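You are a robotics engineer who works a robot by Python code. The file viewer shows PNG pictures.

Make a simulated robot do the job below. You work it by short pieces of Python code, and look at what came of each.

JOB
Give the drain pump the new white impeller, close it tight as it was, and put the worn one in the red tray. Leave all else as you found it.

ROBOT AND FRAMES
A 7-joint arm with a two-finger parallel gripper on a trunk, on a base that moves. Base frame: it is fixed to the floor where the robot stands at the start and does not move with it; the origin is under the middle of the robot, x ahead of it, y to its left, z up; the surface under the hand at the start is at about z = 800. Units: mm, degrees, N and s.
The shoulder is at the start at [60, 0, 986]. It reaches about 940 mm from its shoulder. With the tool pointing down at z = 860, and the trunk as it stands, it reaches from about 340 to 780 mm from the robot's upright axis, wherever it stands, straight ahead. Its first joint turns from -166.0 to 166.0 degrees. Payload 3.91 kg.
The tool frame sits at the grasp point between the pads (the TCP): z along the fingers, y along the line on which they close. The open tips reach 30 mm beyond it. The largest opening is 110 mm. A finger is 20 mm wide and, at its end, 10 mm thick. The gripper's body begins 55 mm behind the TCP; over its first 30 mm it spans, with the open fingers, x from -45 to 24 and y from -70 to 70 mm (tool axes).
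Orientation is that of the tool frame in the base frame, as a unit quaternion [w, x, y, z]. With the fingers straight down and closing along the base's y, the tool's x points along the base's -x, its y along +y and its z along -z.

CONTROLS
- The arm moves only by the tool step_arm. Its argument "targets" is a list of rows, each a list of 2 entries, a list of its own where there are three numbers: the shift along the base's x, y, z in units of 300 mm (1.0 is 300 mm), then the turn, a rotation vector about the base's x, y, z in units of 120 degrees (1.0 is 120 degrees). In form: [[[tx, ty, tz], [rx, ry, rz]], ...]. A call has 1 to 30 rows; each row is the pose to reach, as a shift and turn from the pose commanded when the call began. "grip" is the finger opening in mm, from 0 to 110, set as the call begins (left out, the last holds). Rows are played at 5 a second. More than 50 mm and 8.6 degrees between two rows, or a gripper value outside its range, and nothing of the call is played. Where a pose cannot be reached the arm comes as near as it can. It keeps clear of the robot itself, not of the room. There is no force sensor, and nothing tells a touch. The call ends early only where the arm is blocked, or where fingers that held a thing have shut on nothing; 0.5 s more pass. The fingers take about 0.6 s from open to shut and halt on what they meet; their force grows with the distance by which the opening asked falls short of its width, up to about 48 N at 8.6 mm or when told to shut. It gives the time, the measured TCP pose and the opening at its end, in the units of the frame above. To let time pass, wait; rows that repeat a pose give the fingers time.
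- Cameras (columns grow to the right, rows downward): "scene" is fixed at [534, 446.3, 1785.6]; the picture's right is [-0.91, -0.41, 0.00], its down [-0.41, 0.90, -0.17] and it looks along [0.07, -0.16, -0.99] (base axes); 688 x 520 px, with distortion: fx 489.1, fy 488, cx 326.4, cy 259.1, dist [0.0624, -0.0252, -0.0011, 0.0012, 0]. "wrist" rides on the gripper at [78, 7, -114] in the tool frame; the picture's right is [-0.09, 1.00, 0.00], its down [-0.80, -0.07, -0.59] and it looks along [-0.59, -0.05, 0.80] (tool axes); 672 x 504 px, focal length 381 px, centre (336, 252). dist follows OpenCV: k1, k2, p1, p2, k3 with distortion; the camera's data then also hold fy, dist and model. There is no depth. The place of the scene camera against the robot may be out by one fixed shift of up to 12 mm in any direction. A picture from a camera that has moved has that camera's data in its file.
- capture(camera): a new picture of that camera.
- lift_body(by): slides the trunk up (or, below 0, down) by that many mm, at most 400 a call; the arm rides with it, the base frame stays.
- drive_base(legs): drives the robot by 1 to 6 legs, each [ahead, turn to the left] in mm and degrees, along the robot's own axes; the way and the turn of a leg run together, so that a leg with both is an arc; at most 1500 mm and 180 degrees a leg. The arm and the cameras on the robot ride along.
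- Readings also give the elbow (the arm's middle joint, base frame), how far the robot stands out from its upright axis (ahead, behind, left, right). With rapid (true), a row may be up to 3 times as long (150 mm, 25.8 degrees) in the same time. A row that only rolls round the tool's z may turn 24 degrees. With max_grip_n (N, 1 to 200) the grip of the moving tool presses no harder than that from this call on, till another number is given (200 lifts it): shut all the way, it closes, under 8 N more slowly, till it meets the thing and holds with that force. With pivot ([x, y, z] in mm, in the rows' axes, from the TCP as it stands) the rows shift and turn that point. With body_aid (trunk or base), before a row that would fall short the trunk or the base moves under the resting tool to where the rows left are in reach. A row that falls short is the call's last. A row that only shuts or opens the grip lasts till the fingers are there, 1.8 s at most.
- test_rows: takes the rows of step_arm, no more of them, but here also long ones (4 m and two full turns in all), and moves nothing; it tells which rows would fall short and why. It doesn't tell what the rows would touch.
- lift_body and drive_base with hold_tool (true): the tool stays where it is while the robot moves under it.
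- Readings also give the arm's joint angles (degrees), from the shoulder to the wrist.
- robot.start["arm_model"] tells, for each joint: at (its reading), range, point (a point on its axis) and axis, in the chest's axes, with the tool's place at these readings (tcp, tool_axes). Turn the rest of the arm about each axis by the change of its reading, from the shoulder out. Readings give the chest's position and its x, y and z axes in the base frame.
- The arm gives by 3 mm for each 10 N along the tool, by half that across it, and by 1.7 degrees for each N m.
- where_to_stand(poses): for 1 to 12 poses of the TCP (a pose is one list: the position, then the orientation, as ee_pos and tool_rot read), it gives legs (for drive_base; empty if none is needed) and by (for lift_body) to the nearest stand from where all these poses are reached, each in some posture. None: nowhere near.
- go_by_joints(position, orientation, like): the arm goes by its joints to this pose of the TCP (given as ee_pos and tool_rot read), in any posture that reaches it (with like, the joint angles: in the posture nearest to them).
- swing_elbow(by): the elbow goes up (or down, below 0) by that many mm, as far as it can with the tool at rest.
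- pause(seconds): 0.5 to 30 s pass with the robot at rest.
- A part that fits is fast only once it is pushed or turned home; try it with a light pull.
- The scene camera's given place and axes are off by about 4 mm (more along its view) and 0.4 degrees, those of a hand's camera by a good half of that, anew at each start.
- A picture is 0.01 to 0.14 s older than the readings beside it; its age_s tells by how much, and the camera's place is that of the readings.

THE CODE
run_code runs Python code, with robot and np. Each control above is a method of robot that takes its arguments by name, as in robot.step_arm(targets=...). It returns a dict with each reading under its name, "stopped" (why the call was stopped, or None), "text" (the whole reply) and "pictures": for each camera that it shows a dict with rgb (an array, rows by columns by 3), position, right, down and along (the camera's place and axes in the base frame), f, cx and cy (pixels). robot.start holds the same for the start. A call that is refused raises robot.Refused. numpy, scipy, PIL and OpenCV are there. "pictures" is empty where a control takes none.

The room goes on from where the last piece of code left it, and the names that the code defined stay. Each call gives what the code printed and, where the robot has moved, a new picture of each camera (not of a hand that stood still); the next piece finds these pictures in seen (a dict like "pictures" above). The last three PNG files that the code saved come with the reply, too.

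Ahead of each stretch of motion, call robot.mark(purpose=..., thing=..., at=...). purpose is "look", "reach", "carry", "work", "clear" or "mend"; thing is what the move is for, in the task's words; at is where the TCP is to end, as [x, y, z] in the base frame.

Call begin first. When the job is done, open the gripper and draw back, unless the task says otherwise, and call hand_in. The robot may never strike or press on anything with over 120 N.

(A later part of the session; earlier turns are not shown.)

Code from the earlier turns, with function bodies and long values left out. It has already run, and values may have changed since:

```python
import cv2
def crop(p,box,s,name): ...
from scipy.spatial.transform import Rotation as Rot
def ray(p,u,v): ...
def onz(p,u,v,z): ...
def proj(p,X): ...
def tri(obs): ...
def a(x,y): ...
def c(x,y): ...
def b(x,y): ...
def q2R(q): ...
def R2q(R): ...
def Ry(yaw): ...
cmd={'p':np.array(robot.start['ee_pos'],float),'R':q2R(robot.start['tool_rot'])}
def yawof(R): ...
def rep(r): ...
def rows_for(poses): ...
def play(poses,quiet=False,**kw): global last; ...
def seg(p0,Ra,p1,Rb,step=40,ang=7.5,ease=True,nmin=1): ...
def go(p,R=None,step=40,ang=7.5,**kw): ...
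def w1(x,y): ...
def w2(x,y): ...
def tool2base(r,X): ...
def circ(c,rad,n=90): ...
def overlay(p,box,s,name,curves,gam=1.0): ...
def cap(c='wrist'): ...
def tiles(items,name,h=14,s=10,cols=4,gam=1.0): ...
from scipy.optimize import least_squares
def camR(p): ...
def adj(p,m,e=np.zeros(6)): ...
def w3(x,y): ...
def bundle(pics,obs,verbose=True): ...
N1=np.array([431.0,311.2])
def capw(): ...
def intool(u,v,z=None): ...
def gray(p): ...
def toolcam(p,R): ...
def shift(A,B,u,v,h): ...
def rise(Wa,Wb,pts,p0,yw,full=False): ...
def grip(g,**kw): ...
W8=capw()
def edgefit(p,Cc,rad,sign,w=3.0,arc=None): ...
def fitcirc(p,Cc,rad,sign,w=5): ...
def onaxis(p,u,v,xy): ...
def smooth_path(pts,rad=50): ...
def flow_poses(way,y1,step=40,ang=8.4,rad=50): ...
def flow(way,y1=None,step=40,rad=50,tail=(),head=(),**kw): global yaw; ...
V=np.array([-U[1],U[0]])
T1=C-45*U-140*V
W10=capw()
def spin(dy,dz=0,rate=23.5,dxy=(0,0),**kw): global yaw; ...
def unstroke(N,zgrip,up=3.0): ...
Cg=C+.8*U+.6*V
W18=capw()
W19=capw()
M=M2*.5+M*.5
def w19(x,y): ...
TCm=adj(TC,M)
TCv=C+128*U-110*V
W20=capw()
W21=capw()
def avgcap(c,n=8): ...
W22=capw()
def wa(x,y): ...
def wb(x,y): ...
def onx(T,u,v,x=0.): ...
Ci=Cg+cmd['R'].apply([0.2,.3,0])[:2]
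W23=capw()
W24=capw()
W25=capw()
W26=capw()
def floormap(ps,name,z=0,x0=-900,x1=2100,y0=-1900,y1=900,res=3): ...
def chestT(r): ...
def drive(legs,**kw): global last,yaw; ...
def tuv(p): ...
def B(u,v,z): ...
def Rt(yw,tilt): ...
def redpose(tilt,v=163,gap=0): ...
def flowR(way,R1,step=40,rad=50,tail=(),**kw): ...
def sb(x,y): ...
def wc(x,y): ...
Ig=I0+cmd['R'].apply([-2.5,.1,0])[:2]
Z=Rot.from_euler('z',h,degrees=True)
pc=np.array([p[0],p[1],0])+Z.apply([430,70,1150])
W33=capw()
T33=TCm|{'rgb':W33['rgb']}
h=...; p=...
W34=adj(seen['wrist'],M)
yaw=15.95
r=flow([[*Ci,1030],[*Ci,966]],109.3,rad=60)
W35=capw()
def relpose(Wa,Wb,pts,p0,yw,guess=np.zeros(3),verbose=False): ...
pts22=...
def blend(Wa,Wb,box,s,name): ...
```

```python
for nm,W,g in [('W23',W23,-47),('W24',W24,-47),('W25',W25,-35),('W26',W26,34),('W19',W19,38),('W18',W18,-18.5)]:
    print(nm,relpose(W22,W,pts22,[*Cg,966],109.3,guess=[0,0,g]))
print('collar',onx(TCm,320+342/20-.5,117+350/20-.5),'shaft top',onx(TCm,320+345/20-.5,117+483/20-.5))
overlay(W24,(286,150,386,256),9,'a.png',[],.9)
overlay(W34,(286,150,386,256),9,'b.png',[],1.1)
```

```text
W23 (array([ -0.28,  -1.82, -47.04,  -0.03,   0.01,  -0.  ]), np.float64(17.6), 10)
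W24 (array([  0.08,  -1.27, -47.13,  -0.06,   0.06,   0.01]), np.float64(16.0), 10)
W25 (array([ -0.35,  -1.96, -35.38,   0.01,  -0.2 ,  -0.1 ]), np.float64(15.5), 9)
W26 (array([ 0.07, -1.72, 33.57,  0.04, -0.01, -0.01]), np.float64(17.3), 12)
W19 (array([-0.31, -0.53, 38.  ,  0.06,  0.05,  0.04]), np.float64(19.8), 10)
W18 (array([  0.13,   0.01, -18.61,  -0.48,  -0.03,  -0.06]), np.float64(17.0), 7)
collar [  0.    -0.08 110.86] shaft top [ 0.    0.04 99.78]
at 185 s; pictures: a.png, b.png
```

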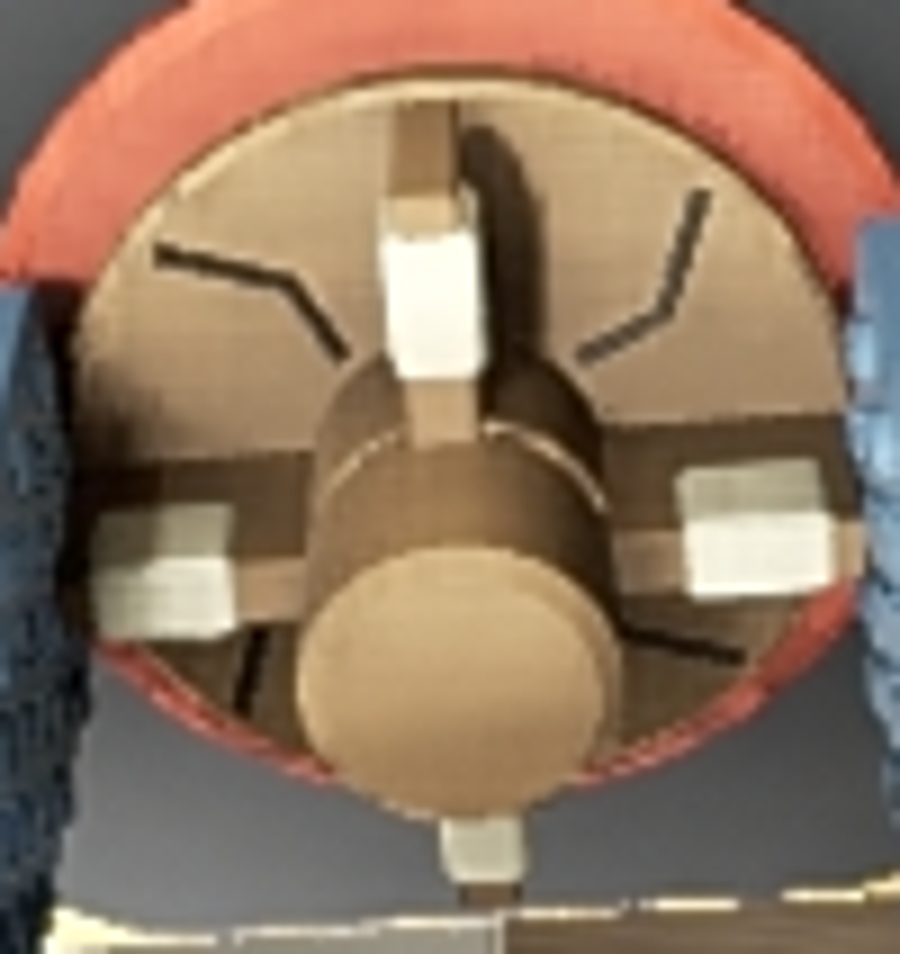

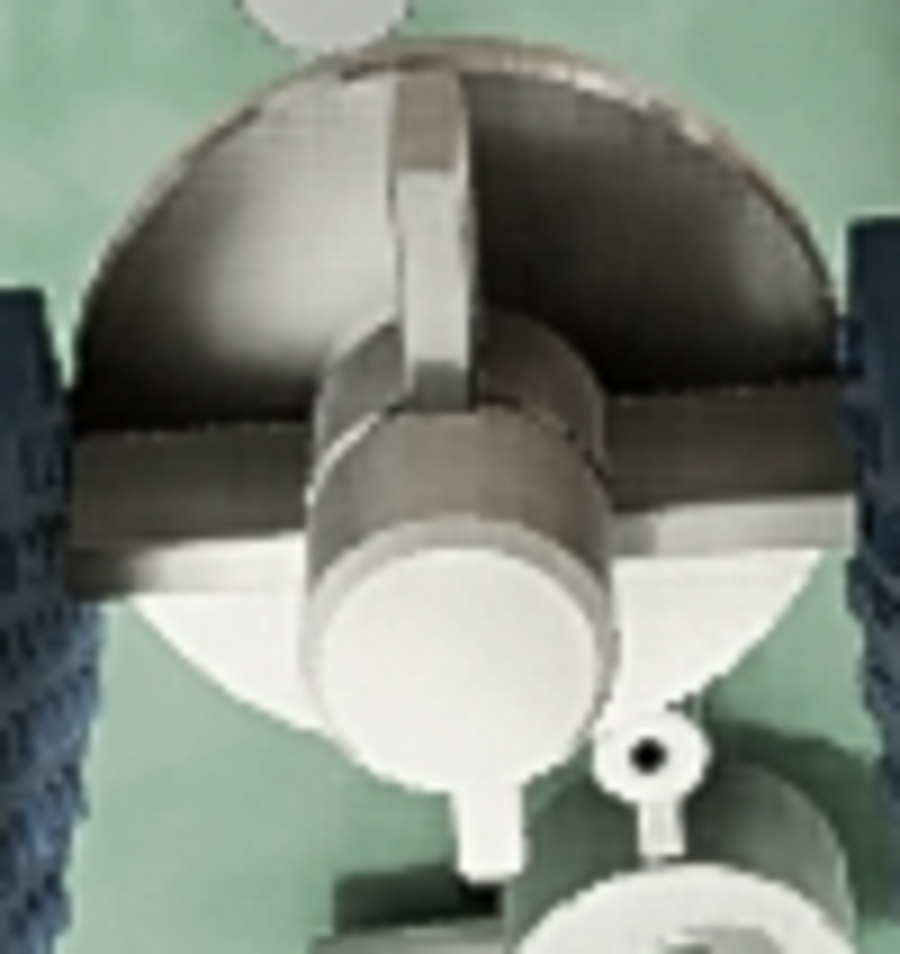

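```python
Cn=Ci+np.array([-.3,.5])
r=play([(np.array([*Cn,z]),cmd['R']) for z in (958,946,938,935)])
W36=capw()
pts25=[(166,40,10,812),(495,12,9,812),(330,54,26,812),(206,242,7,927),(469,222,8,927),(232,188,7,880),(445,172,7,880),(207,168,10,879),(467,143,10,879),(382,104,8,879),(280,112,8,879),(512,231,10,799),(375,275,8,790),(590,180,25,0),(75,238,10,799)]
pts24=pts25
x=relpose(W25,W36,pts25,[*Ci,931],109.3,guess=[0,1,3],verbose=True);print(x)
print(relpose(W25,W24,pts25,[*Ci,931],109.3,guess=[0,1,-12]))
print(relpose(W22,W36,pts22,[*Cg,966],109.3,guess=[0,0,-32]))
```

```text
t 186.5 pos [477.7, 326.6, 936.4] ypr [109.28  -0.28  -0.2 ] open 35.4 stop None J [8.1, 34.5, 40.9, 94.6, -25.5, 60.5, -52.9] | cmd [478.34 328.44 935.  ]
[((166, 40, 0.99), [0.0, -0.0]), ((495, 12, 0.98), [-0.0, -0.2]), ((330, 54, 0.99), [-0.1, 0.1]), ((206, 242, 0.9), [0.0, 0.0]), ((469, 222, 0.9), [0.1, 0.0]), ((232, 188, 0.95), [-0.3, 0.3]), ((445, 172, 0.97), [-0.0, -0.0]), ((207, 168, 0.99), [0.0, -0.1]), ((467, 143, 1.0), [0.0, -0.0]), ((382, 104, 0.86), [-2.2, -0.8]), ((280, 112, 0.92), [0.0, 0.0]), ((512, 231, 0.91), [-0.3, 0.1]), ((375, 275, 0.97), [0.1, 0.8]), ((75, 238, 0.98), [1.6, -0.2])]
(array([-0.09,  1.09,  3.54,  0.06, -0.26, -0.04]), np.float64(11.2), 14)
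(array([  0.23,   0.7 , -11.93,  -0.08,   0.1 ,   0.  ]), np.float64(12.3), 12)
(array([ -0.34,  -0.8 , -31.71,   0.05,  -0.36,  -0.06]), np.float64(19.5), 12)
at 186 s; pictures: scene, wrist
```

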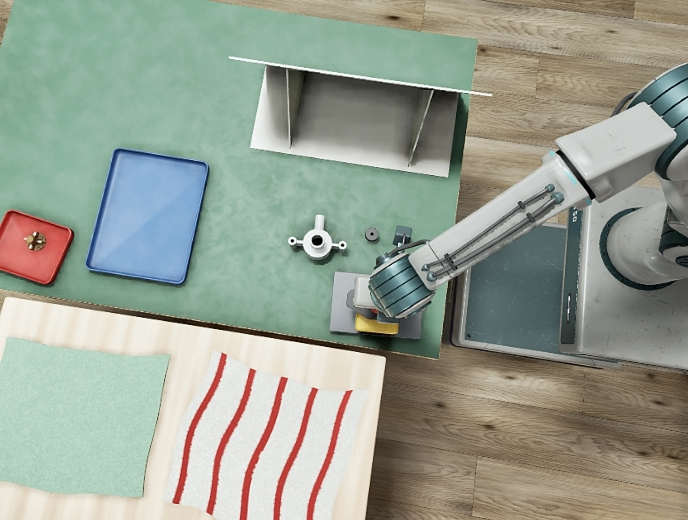

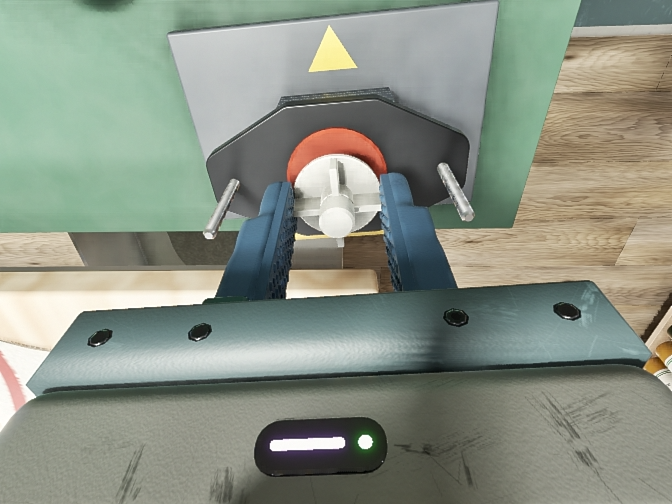

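```python
Cn=Cn+np.array([-.1,.85])
robot.mark(purpose='work',thing='press the new white impeller onto the shaft',at=[*Cn,919.5])
r=play([(np.array([*Cn,z]),cmd['R']) for z in (933,931,929,927,925.5)])
W37=capw()
x=relpose(W25,W37,pts25,[*Ci,931],109.3,guess=[0,2,-3]);print(x)
print(shift(gray(W36),gray(W37),336,205,30))
overlay(W37,(236,100,436,280),4,'a.png',[],1.1)
```

```text
t 187.8 pos [478.1, 328.2, 927.8] ypr [109.22  -0.31  -0.36] open 35.4 stop None J [7.6, 35.2, 40.3, 95.1, -26.2, 59.4, -52.3] | cmd [478.24 329.29 925.5 ]
(array([-0.02,  1.59, -5.5 , -0.05, -0.38, -0.19]), np.float64(14.2), 15)
(array([-0.01, -0.02], dtype=float32), 0.9205753724706295)
at 188 s; pictures: scene, wrist, a.png
```

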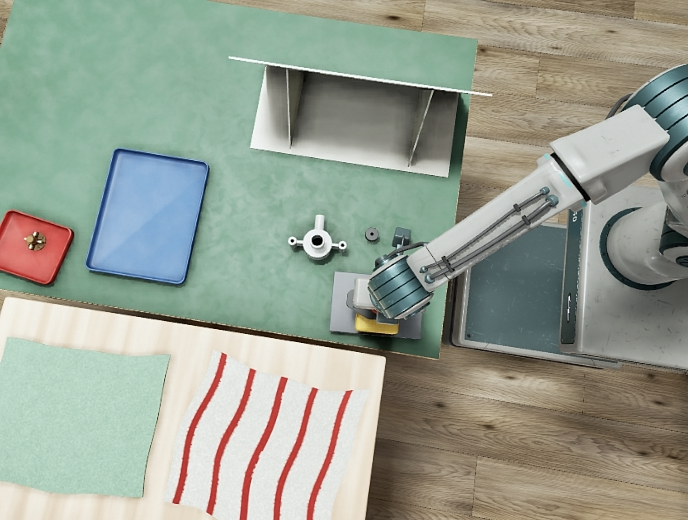

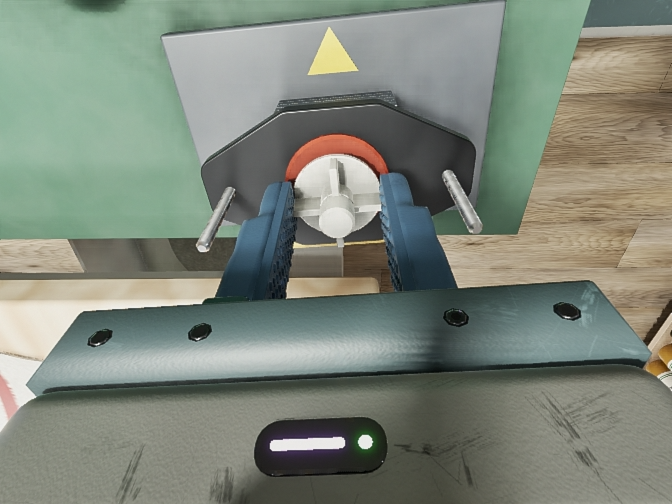

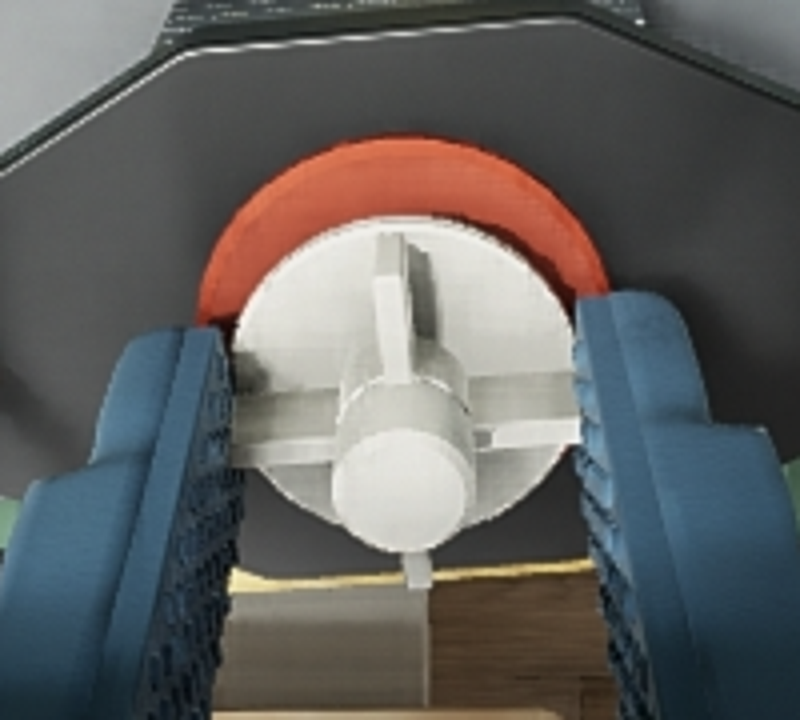

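```python
r=play([(np.array([*Cn,z]),cmd['R']) for z in (923.5,921.5,919.5,918,916.5)])
W38=capw()
x=relpose(W25,W38,pts25,[*Ci,931],109.3,guess=[0,2,-9]);print(x)
print(shift(gray(W36),gray(W38),336,205,30))
overlay(W38,(236,100,436,280),4,'a.png',[],1.1)
```

```text
t 189.0 pos [478.0, 328.2, 922.8] ypr [109.28  -0.35  -0.11] open 35.4 stop None J [7.7, 35.5, 40.2, 95.3, -26.3, 58.8, -52.4] | cmd [478.24 329.29 916.5 ]
(array([ 0.15,  1.08, -9.74,  0.15, -0.27, -0.03]), np.float64(14.5), 14)
(array([-0.03, -0.01], dtype=float32), 0.9157930181913725)
at 189 s; pictures: scene, wrist, a.png
```

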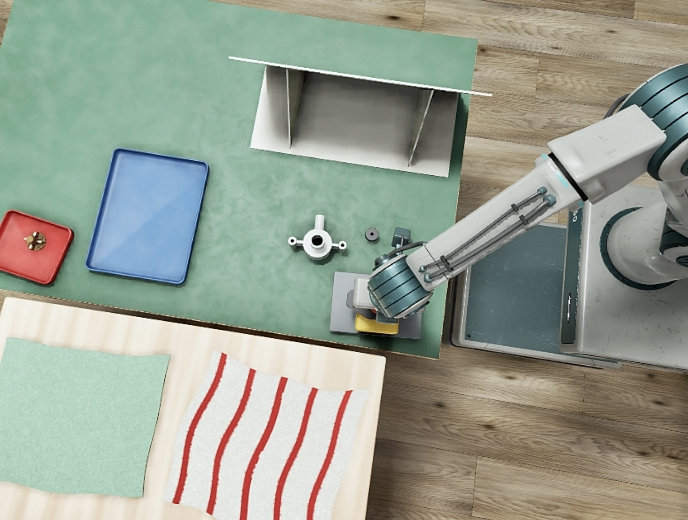

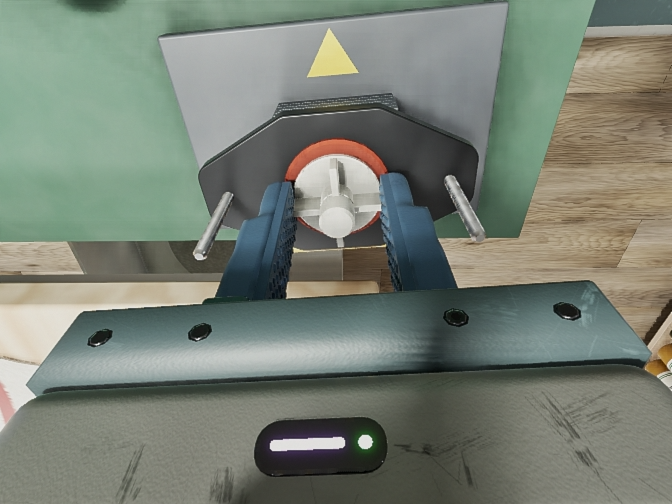

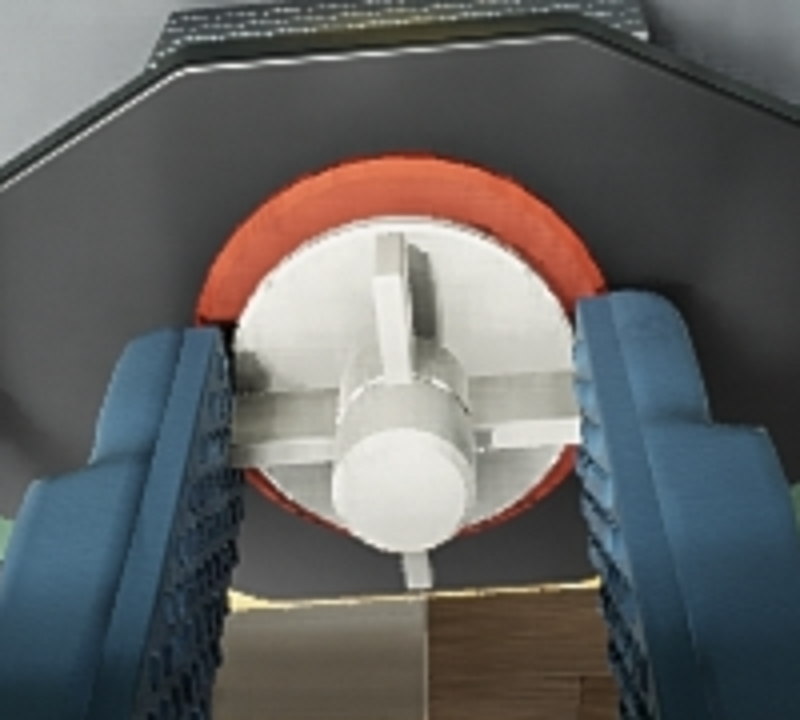

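```python
r=play([(np.array([*Cn,z]),cmd['R']) for z in (914,912,911)])
W39=capw()
r=play([(np.array([*Cn,z]),cmd['R']) for z in (916,920,922,923.4)])
W40=capw()
pts38=[(161,38,10,812),(505,10,8,812),(332,55,26,812),(199,254,7,927),(479,236,8,927),(228,196,7,880),(450,180,7,880),(202,172,10,879),(474,148,10,879),(280,113,8,879),(520,236,10,799),(337,146,7,881),(380,282,8,790),(600,180,25,0),(65,243,10,799)]
for W in (W39,W40): print(relpose(W38,W,pts38,[*Cn,921.3],109.3),shift(gray(W38),gray(W),336,205,24))
overlay(W40,(236,100,436,280),4,'a.png',[],1.1)
```

```text
t 189.7 pos [478.0, 328.3, 922.8] ypr [109.38  -0.44  -0.17] open 35.4 stop None J [7.5, 35.6, 40.1, 95.2, -26.4, 58.8, -52.3] | cmd [478.24 329.29 911.  ]
t 190.7 pos [478.1, 328.3, 922.8] ypr [109.38  -0.35  -0.11] open 35.4 stop None J [7.7, 35.3, 40.1, 95.4, -26.2, 58.8, -52.5] | cmd [478.24 329.29 923.4 ]
(array([ 0.01,  0.03, -0.05, -0.02, -0.12,  0.06]), np.float64(5.4), 15) (array([ 0.05, -0.04], dtype=float32), 0.9941091364994021)
(array([ 0.02,  0.04, -0.09, -0.1 ,  0.02,  0.11]), np.float64(4.6), 15) (array([0.01, 0.02], dtype=float32), 0.995257933717628)
at 191 s; pictures: scene, wrist, a.png
```

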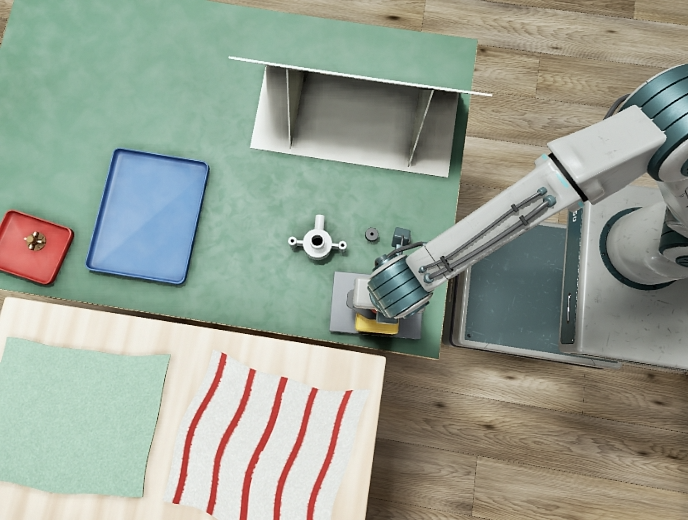

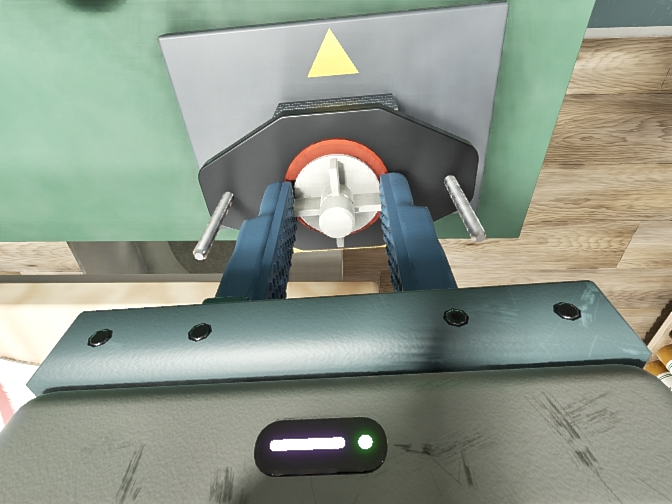

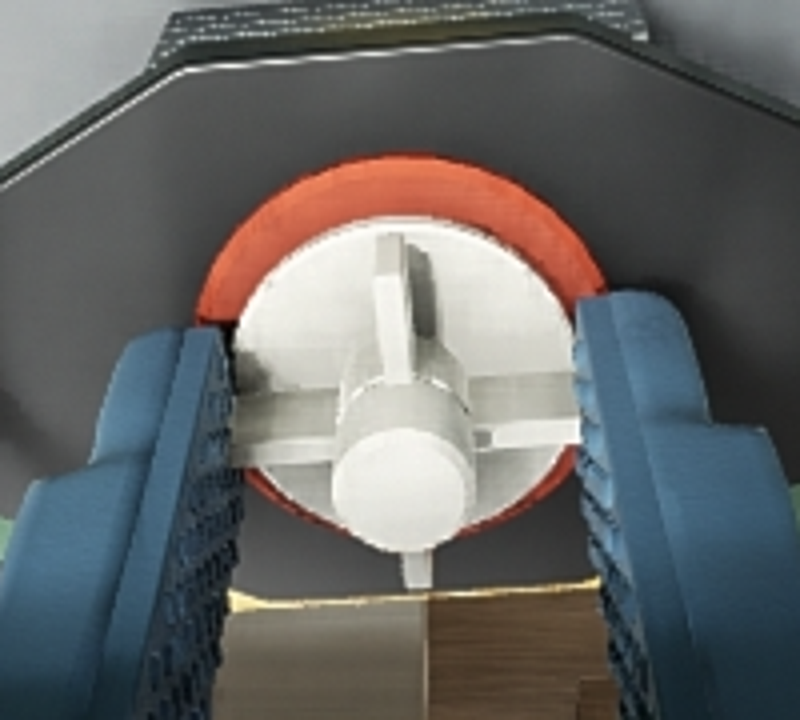

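```python
robot.mark(purpose='clear',thing='new white impeller',at=[*Cn,967])
r=grip(48)
r=play([(np.array([*Cn,z]),cmd['R']) for z in (932,953,967)])
W41=capw()
x=relpose(W22,W41,pts22,[*Cg,966],109.3);print(x)
blend(W22,W41,(281,90,391,200),9,'a.png')
overlay(W41,(281,90,391,200),9,'b.png',[],1.2)
```

```text
t 191.6 pos [479.2, 329.3, 924.3] ypr [109.38  -0.35  -0.11] open 47.9 stop None J [7.7, 35.3, 40.2, 95.2, -26.1, 59.0, -52.6] | cmd [478.24 329.29 923.4 ]
t 192.7 pos [479.0, 329.3, 968.1] ypr [109.38  -0.35  -0.11] open 47.9 stop None J [8.5, 32.4, 41.7, 92.0, -23.5, 64.5, -54.6] | cmd [478.24 329.29 967.  ]
(array([-0.09,  0.53,  0.31,  0.14, -0.33,  0.07]), np.float64(6.1), 13)
at 193 s; pictures: scene, wrist, a.png, b.png
```

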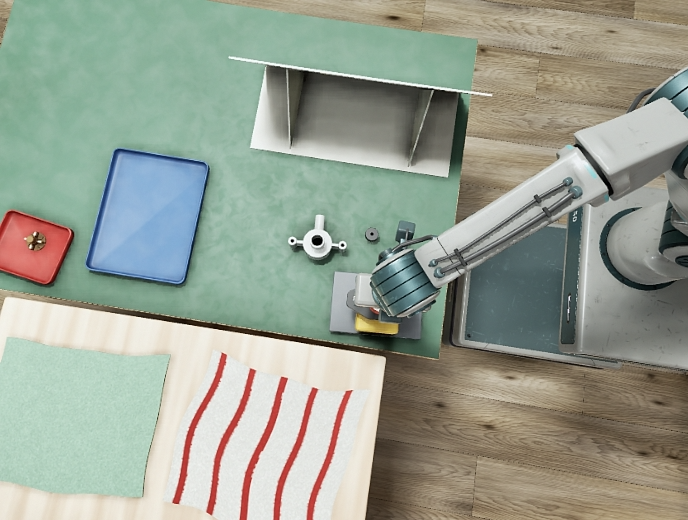

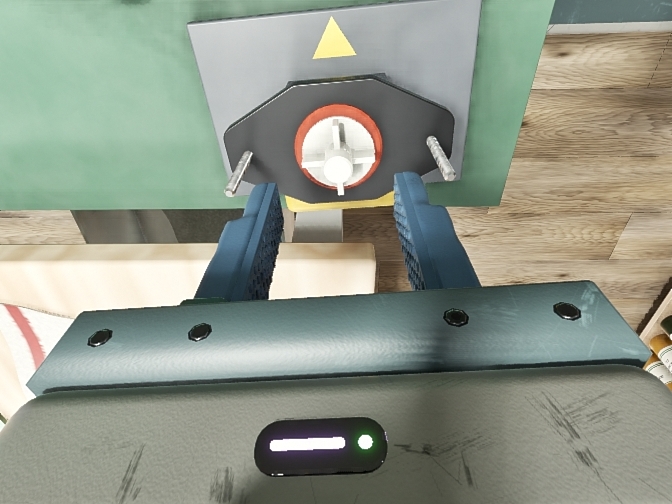

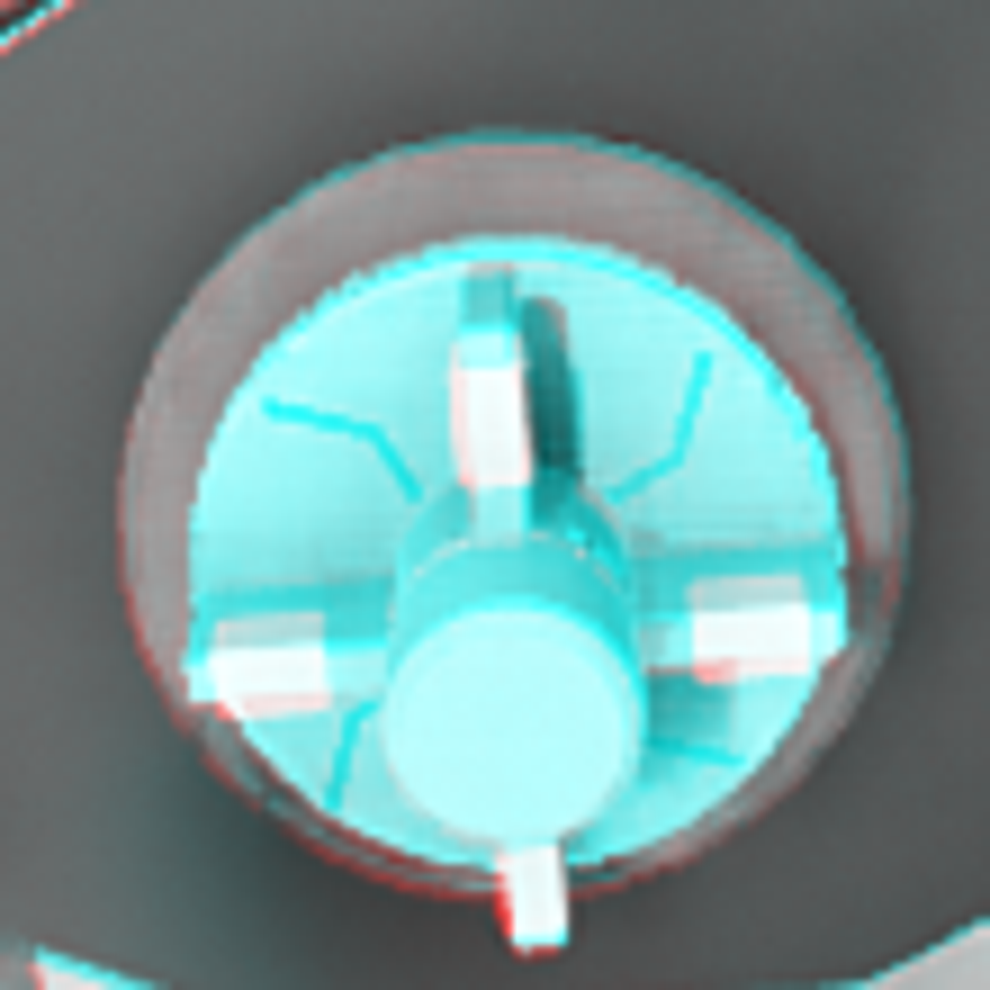

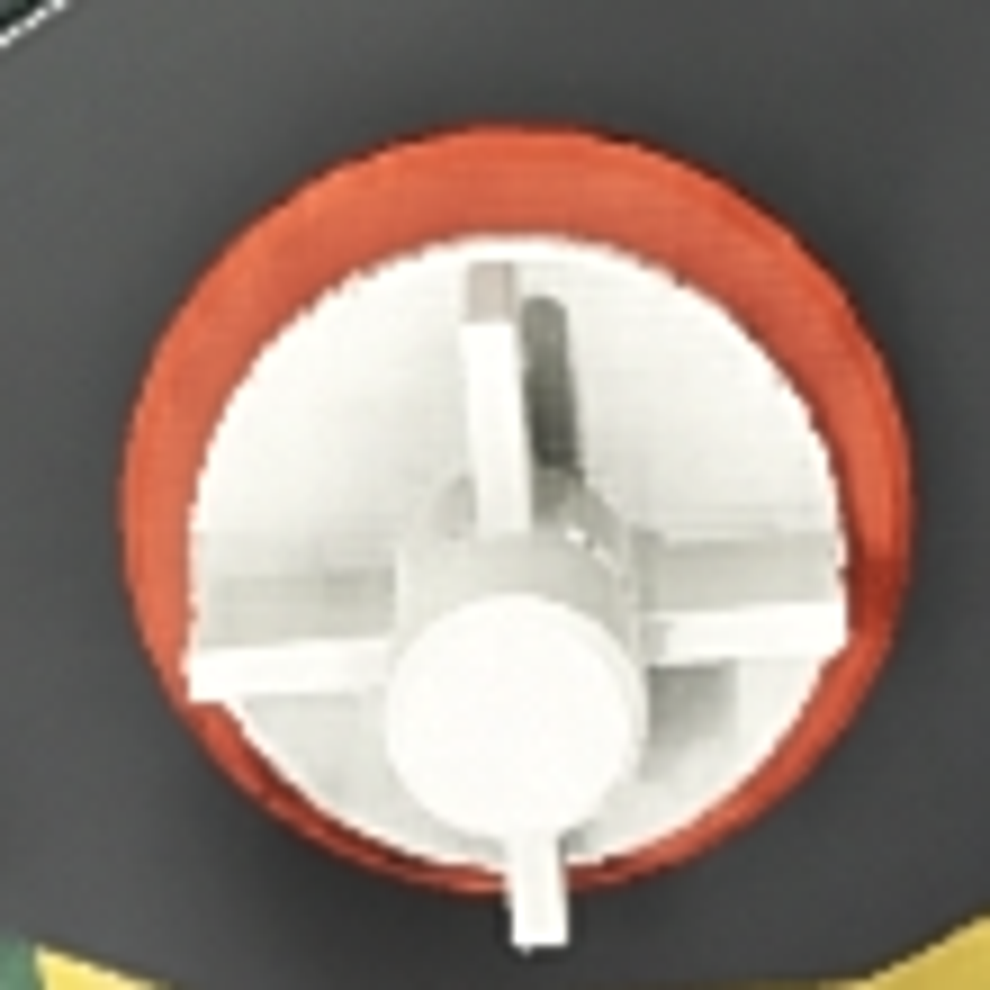

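```python
robot.mark(purpose='reach',thing='cover of the drain pump',at=[*TCv,866.5])
r=flow([[*Cn,980],[*TCv,980],[*TCv,884]],rad=45,tail=[[*TCv,872],[*TCv,866.5]])
W42=capw();print(r['elbow'])
def coverpose(W,ref=W19):
    out=[]
    for u,v in[(224,204),(452,187)]:
        T=TCm|{'rgb':W['rgb']}
        c_,rad,px,n=fitcirc(T,onz(TCm,u,v,34),3.3,1,5);out.append(px)
    best=min(np.arange(28,40,.1),key=lambda z:abs(np.linalg.norm(onz(TCm,*out[0],z)-onz(TCm,*out[1],z))-99.7))
    A_,B_=onz(TCm,*out[0],best),onz(TCm,*out[1],best);d=B_-A_
    return np.array(out),(A_+B_)/2,round(float(np.degrees(np.arctan2(d[0],d[1]))),2)
print(coverpose(W19),coverpose(W20))
print([shift(gray(W21),gray(W42),u,v,14) for u,v in[(224,196),(455,180),(322,40),(336,220)]])
```

```text
t 195.2 pos [635.0, 266.1, 866.5] ypr [109.38  -0.12  -0.23] open 47.9 stop None J [11.3, 53.4, 35.4, 70.2, -31.0, 65.5, -68.0] | cmd [635.46 265.89 866.5 ]
[372.1, 60.1, 1186.7]
(array([[224.72, 204.17],
       [452.25, 186.7 ]]), array([-0.44,  0.11, 34.3 ]), 0.2) (array([[224.77, 204.13],
       [452.27, 186.71]]), array([-0.44,  0.12, 34.3 ]), 0.19)
[(array([ 0.24, -1.48], dtype=float32), 0.9268092971223748), (array([ 0.07, -0.83], dtype=float32), 0.9814799963993357), (array([-1.02, -0.99], dtype=float32), 0.9842157231996462), (array([ 0.34, -1.21], dtype=float32), 0.9659969877032265)]
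at 195 s; pictures: scene, wrist
```

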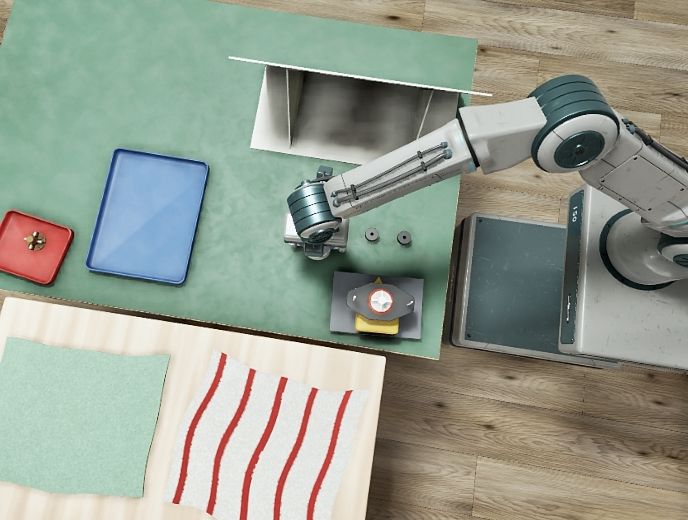

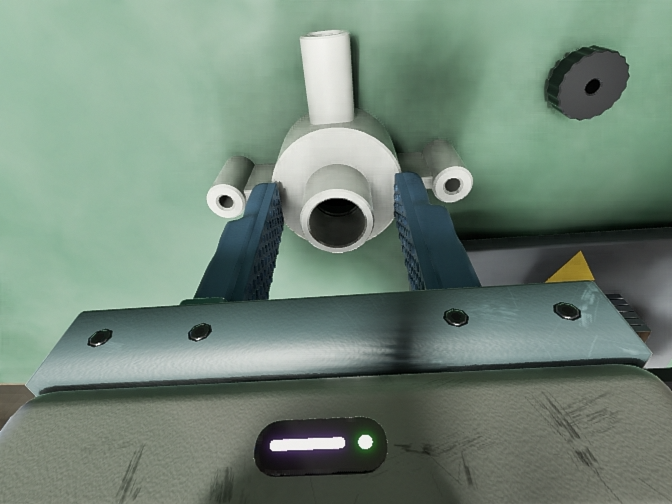

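```python
pg=np.array([*(TCv-.7*V),866.2])
r=play([(pg,cmd['R'])]*2,grip=0)
robot.mark(purpose='carry',thing='cover back onto the drain pump',at=[*Cg,948])
r=flow([[*pg[:2],1024],[*Cg,1026],[*Cg,1008]],rad=45,tail=[[*Cg,1003]])
W43=capw()
print(coverpose(W19),coverpose(W43))
print([shift(gray(W19),gray(W43),u,v,14) for u,v in[(224,196),(455,180),(322,40),(336,180)]])
pts19=[(206,21,9,812),(332,21,8,812),(240,116,9,879),(433,98,9,879),(372,68,8,879),(258,134,6,880),(418,120,6,880),(484,183,8,799),(85,193,10,799),(45,253,18,790),(580,130,25,0),(293,78,7,879)]
print(relpose(W19,W43,pts19,[*Cg,1004],109.3,guess=[0,0,-2],verbose=True))
blend(W19,W43,(176,10,516,270),3,'a.png')
```

```text
t 196.2 pos [635.0, 263.8, 866.7] ypr [109.38  -0.12  -0.23] open 27.6 stop None J [11.4, 53.3, 35.4, 70.4, -30.9, 65.4, -68.0] | cmd [635.69 265.23 866.2 ]
t 198.9 pos [479.2, 328.7, 1003.7] ypr [109.38  -0.12  -0.23] open 27.6 stop None J [9.0, 30.4, 42.7, 88.7, -21.8, 69.3, -56.1] | cmd [ 478.86  328.23 1003.  ]
(array([[224.72, 204.17],
       [452.25, 186.7 ]]), array([-0.44,  0.11, 34.3 ]), 0.2) (array([[225.44, 201.65],
       [451.95, 185.05]]), array([-0.07,  0.27, 35.5 ]), -0.04)
[(array([ 0.69, -2.46], dtype=float32), 0.9906048075218976), (array([-0.34, -1.63], dtype=float32), 0.9860617251875837), (array([ 3.31, -1.74], dtype=float32), 0.9692078370671953), (array([-0.18, -2.23], dtype=float32), 0.9700086457679737)]
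[((206, 21, 0.99), [-0.0, 0.2]), ((332, 21, 0.98), [-0.1, 0.1]), ((240, 116, 0.99), [-0.0, -0.1]), ((433, 98, 0.99), [-0.3, -0.4]), ((372, 68, 0.99), [0.3, 0.0]), ((258, 134, 0.93), [-0.2, 0.1]), ((418, 120, 0.9), [0.3, 0.0]), ((484, 183, 0.91), [-0.0, 0.5]), ((85, 193, 0.97), [-0.5, 0.0]), ((45, 253, 0.99), [0.1, -0.1]), ((580, 130, 0.87), [-0.0, -0.0]), ((293, 78, 0.97), [0.2, -0.2])]
(array([ 1.01,  0.16, -1.62,  0.01, -0.24,  0.02]), np.float64(7.4), 12)
at 199 s; pictures: scene, wrist, a.png
```

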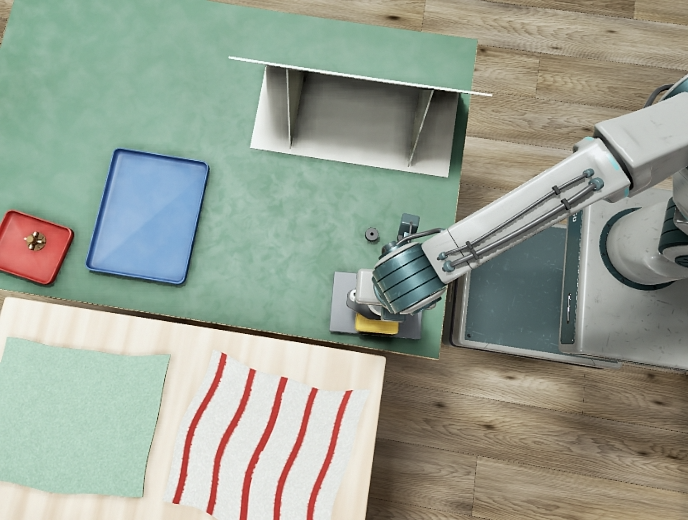

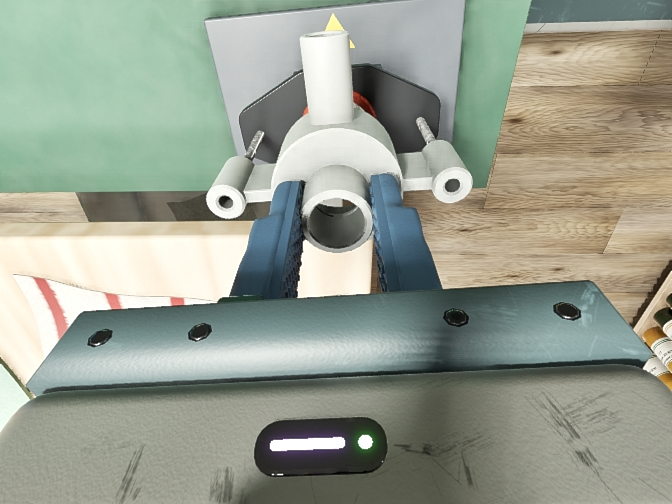

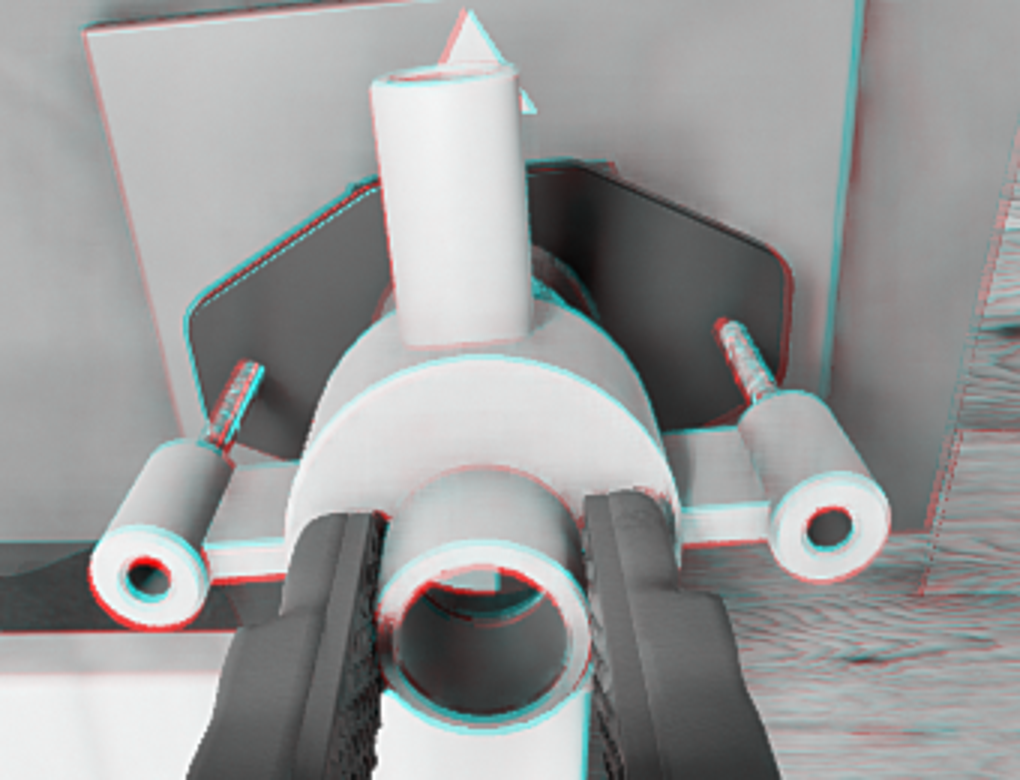

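```python
Cc=Cg+np.array([-.8,.9]);yaw=109.5
r=play([(np.array([*Cc,z]),Ry(yaw)) for z in (1000,997,994,991,988)])
W44=capw()
x=relpose(W19,W44,pts19,[*Cg,1004],109.3,guess=[0,0,r['ee_pos'][2]-1005.3]);print(x)
if x[0][2]<-14.5:
    r=play([(np.array([*Cc,z]),Ry(yaw)) for z in (983,974,965,957,952,949,947,945.5)])
    W45=capw()
    pts18=[(176,33,10,812),(330,28,6,812),(217,150,8,879),(457,128,8,879),(376,90,8,879),(283,96,8,879),(503,215,10,799),(373,262,9,790),(68,227,10,799),(590,150,25,0)]
    print(relpose(W18,W45,pts18,[*Cg,947.5],109.3,guess=[0,0,1],verbose=True))
    print([shift(gray(W18),gray(W45),u,v,14) for u,v in[(224,196),(455,180),(322,40),(336,180)]])
    blend(W18,W45,(176,20,496,280),3,'a.png');overlay(W45,(176,20,496,280),3,'b.png',[],.9)
```

```text
t 200.2 pos [478.3, 327.8, 989.4] ypr [109.79  -0.12  -0.23] open 27.6 stop None J [8.8, 31.1, 42.2, 90.3, -22.4, 67.3, -55.9] | cmd [478.06 329.13 988.  ]
(array([ -0.05,   0.2 , -16.6 ,   0.02,  -0.32,   0.48]), np.float64(15.3), 12)
t 202.0 pos [478.5, 327.9, 950.0] ypr [109.79  -0.12  -0.23] open 27.6 stop None J [7.9, 33.5, 40.7, 93.4, -24.2, 62.2, -54.5] | cmd [478.06 329.13 945.5 ]
[((176, 33, 0.98), [-0.2, 0.1]), ((330, 28, 0.98), [0.0, 0.0]), ((217, 150, 1.0), [-0.2, 0.1]), ((457, 128, 1.0), [0.0, -0.0]), ((376, 90, 0.91), [0.1, 0.1]), ((283, 96, 0.93), [0.0, -0.2]), ((503, 215, 0.9), [0.2, -0.0]), ((373, 262, 0.96), [-0.7, -0.2]), ((68, 227, 0.98), [0.1, -0.1]), ((590, 150, 0.86), [-0.1, 0.6])]
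(array([-0.64,  0.89,  1.03, -0.01, -0.31,  0.53]), np.float64(5.6), 10)
[(array([ 0.15, -3.11], dtype=float32), 0.8915439176181226), (array([-0.47, -1.52], dtype=float32), 0.9588829689278706), (array([ 1.13, -1.59], dtype=float32), 0.9710393599726079), (array([-0.25, -2.25], dtype=float32), 0.9762470229342785)]
at 202 s; pictures: scene, wrist, a.png, b.png
```

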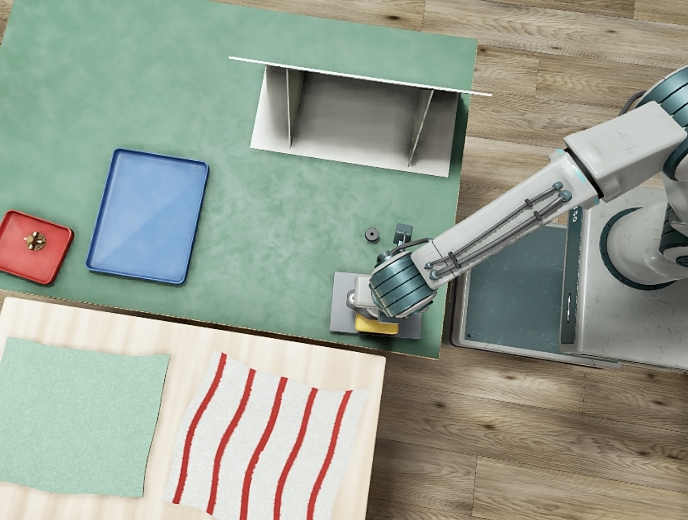

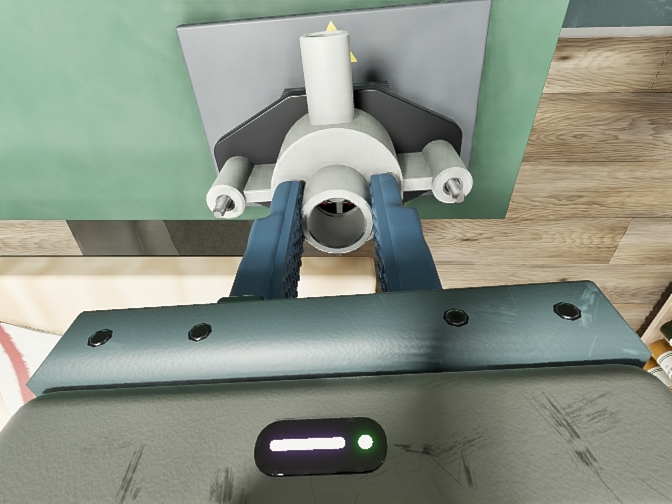

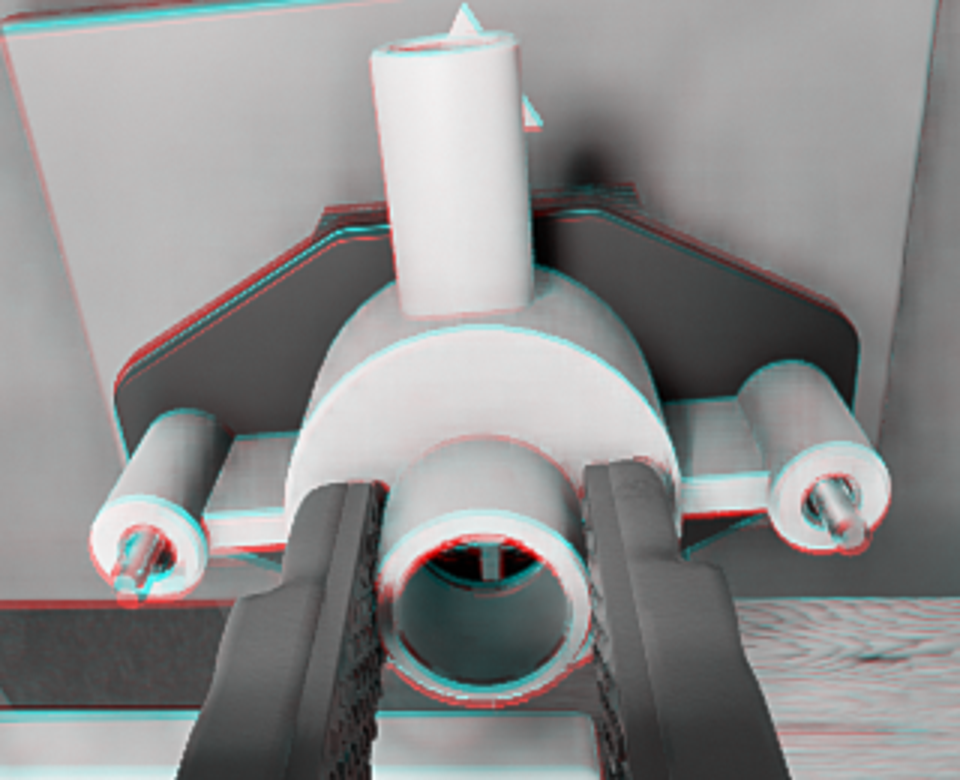

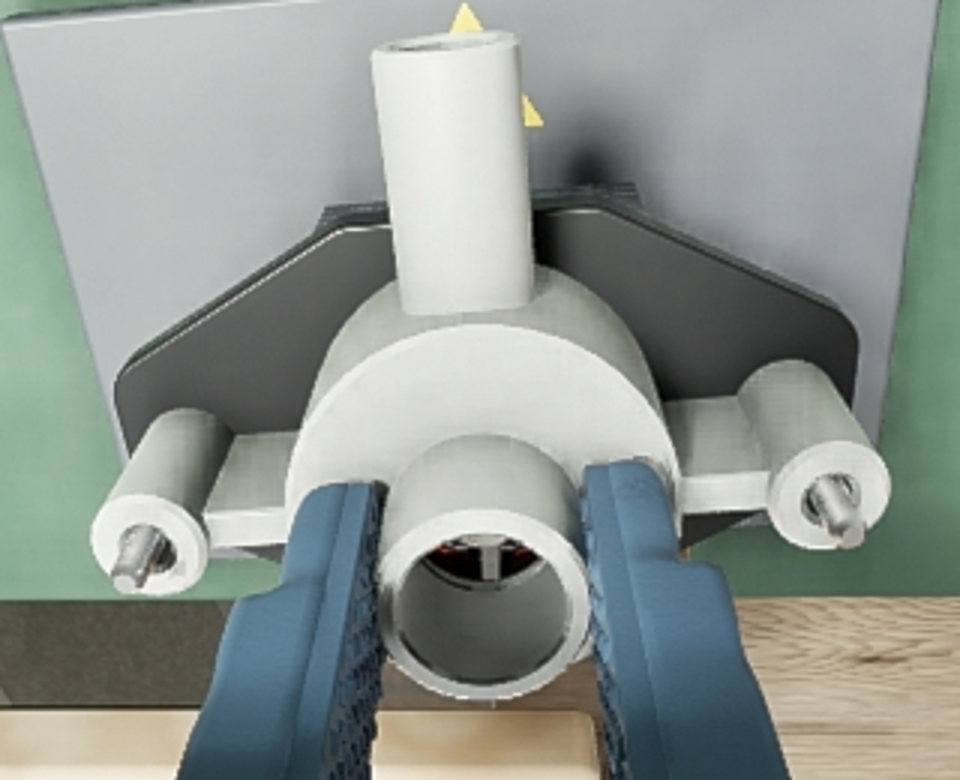

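```python
robot.mark(purpose='clear',thing='cover',at=[*Cc,990])
r=play([(np.array([*Cc,948]),cmd['R'])]*2,grip=40)
robot.mark(purpose='reach',thing='near thumb nut on the table',at=[*T1,832])
r=flow([[*Cc,1000],[*T1,995],[*T1,850]],109.3,rad=45,tail=[[*T1,838],[*T1,832]])
W46=capw()
def nutpix(W,guess=(336.3,213.3),z=17.5):
    T=TCm|{'rgb':W['rgb']}
    c_,rad,px,n=fitcirc(T,onz(TCm,*guess,z),3.4,1,5);return c_,round(rad,2),px,n
print(nutpix(W10),nutpix(W46))
blend(W10,W46,(236,120,436,300),4,'a.png')
```

```text
t 202.8 pos [478.6, 328.9, 949.1] ypr [109.95  -0.03  -0.16] open 39.9 stop None J [7.9, 33.5, 40.6, 93.6, -24.2, 62.0, -54.4] | cmd [478.06 329.13 948.  ]
t 205.6 pos [481.4, 181.1, 833.5] ypr [109.79  -0.19  -0.13] open 39.9 stop None J [21.6, 34.4, 34.1, 113.6, -29.5, 40.6, -63.2] | cmd [482.2  180.89 832.  ]
(array([ 0.06,  0.24, 17.5 ]), np.float64(3.42), array([336.69, 214.39]), 72) (array([ 0.79,  0.55, 17.5 ]), np.float64(3.37), array([337.31, 212.76]), 62)
at 206 s; pictures: scene, wrist, a.png
```

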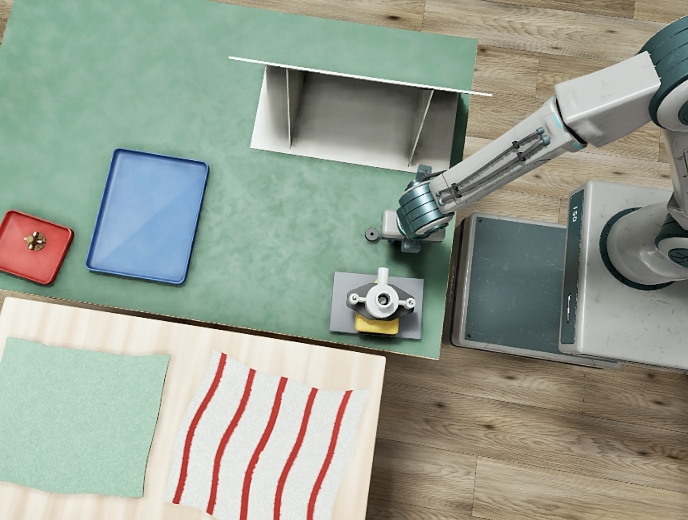

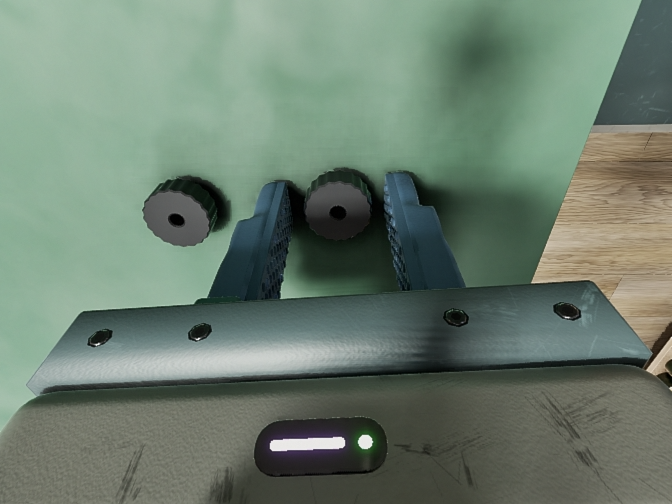

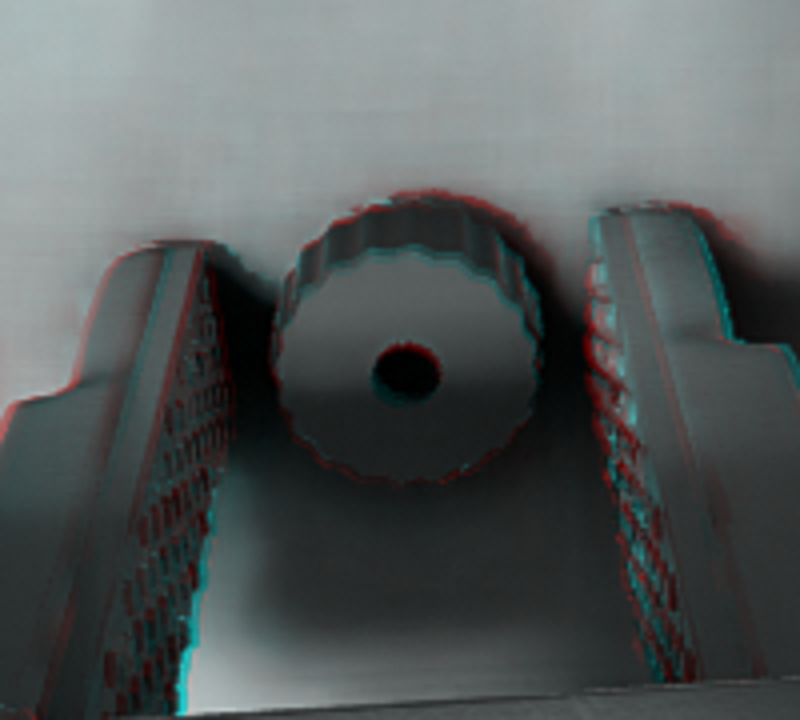

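```python
r=grip(0)
robot.mark(purpose='carry',thing='near thumb nut onto its stud',at=[*N1,952])
r=flow([[*T1,1005],[*N1,1008],[*N1,990]],239.8,rad=45,head=[[*T1,842],[*T1,868]])
W47=capw();print(r['elbow'])
pts8=[(408,84,36,938.5),(482,138,16,903),(243,98,12,812),(183,109,12,799),(290,50,14,850),(160,222,14,225),(70,290,20,150),(120,60,25,0),(338,156,13,919),(313,135,8,879)]
print(relpose(W8,W47,pts8,[*N1,991],-120,verbose=True))
print(nutpix(W8),nutpix(W47))
blend(W8,W47,(266,60,466,260),5,'a.png')
```

```text
t 206.2 pos [481.4, 181.1, 833.4] ypr [109.54  -0.09  -0.07] open 25.1 stop None J [21.5, 34.4, 34.0, 113.6, -29.4, 40.6, -63.0] | cmd [482.2  180.89 832.  ]
t 210.5 pos [429.9, 310.0, 991.4] ypr [-119.84    0.07    0.36] open 25.1 stop None J [29.7, 40.9, 77.1, 100.6, -41.6, 73.4, -166.8] | cmd [431.  311.2 990. ]
[308.5, -8.4, 1264.6]
[((408, 84, 0.95), [0.8, 1.0]), ((482, 138, 1.0), [0.0, 1.3]), ((243, 98, 0.99), [-0.3, -0.1]), ((183, 109, 0.98), [0.1, -0.1]), ((290, 50, 0.99), [-0.0, 0.1]), ((70, 290, 0.98), [0.0, -0.0]), ((120, 60, 0.95), [-0.1, 0.2]), ((338, 156, 0.93), [-0.0, -0.0]), ((313, 135, 1.0), [0.0, -0.0])]
(array([-0.44,  0.48,  0.28,  0.25,  0.28,  0.29]), np.float64(7.8), 9)
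(array([ 0.53,  0.01, 17.5 ]), np.float64(2.92), array([336.02, 213.41]), 62) (array([ 1.25,  0.07, 17.5 ]), np.float64(2.98), array([336.02, 211.86]), 71)
at 210 s; pictures: scene, wrist, a.png
```

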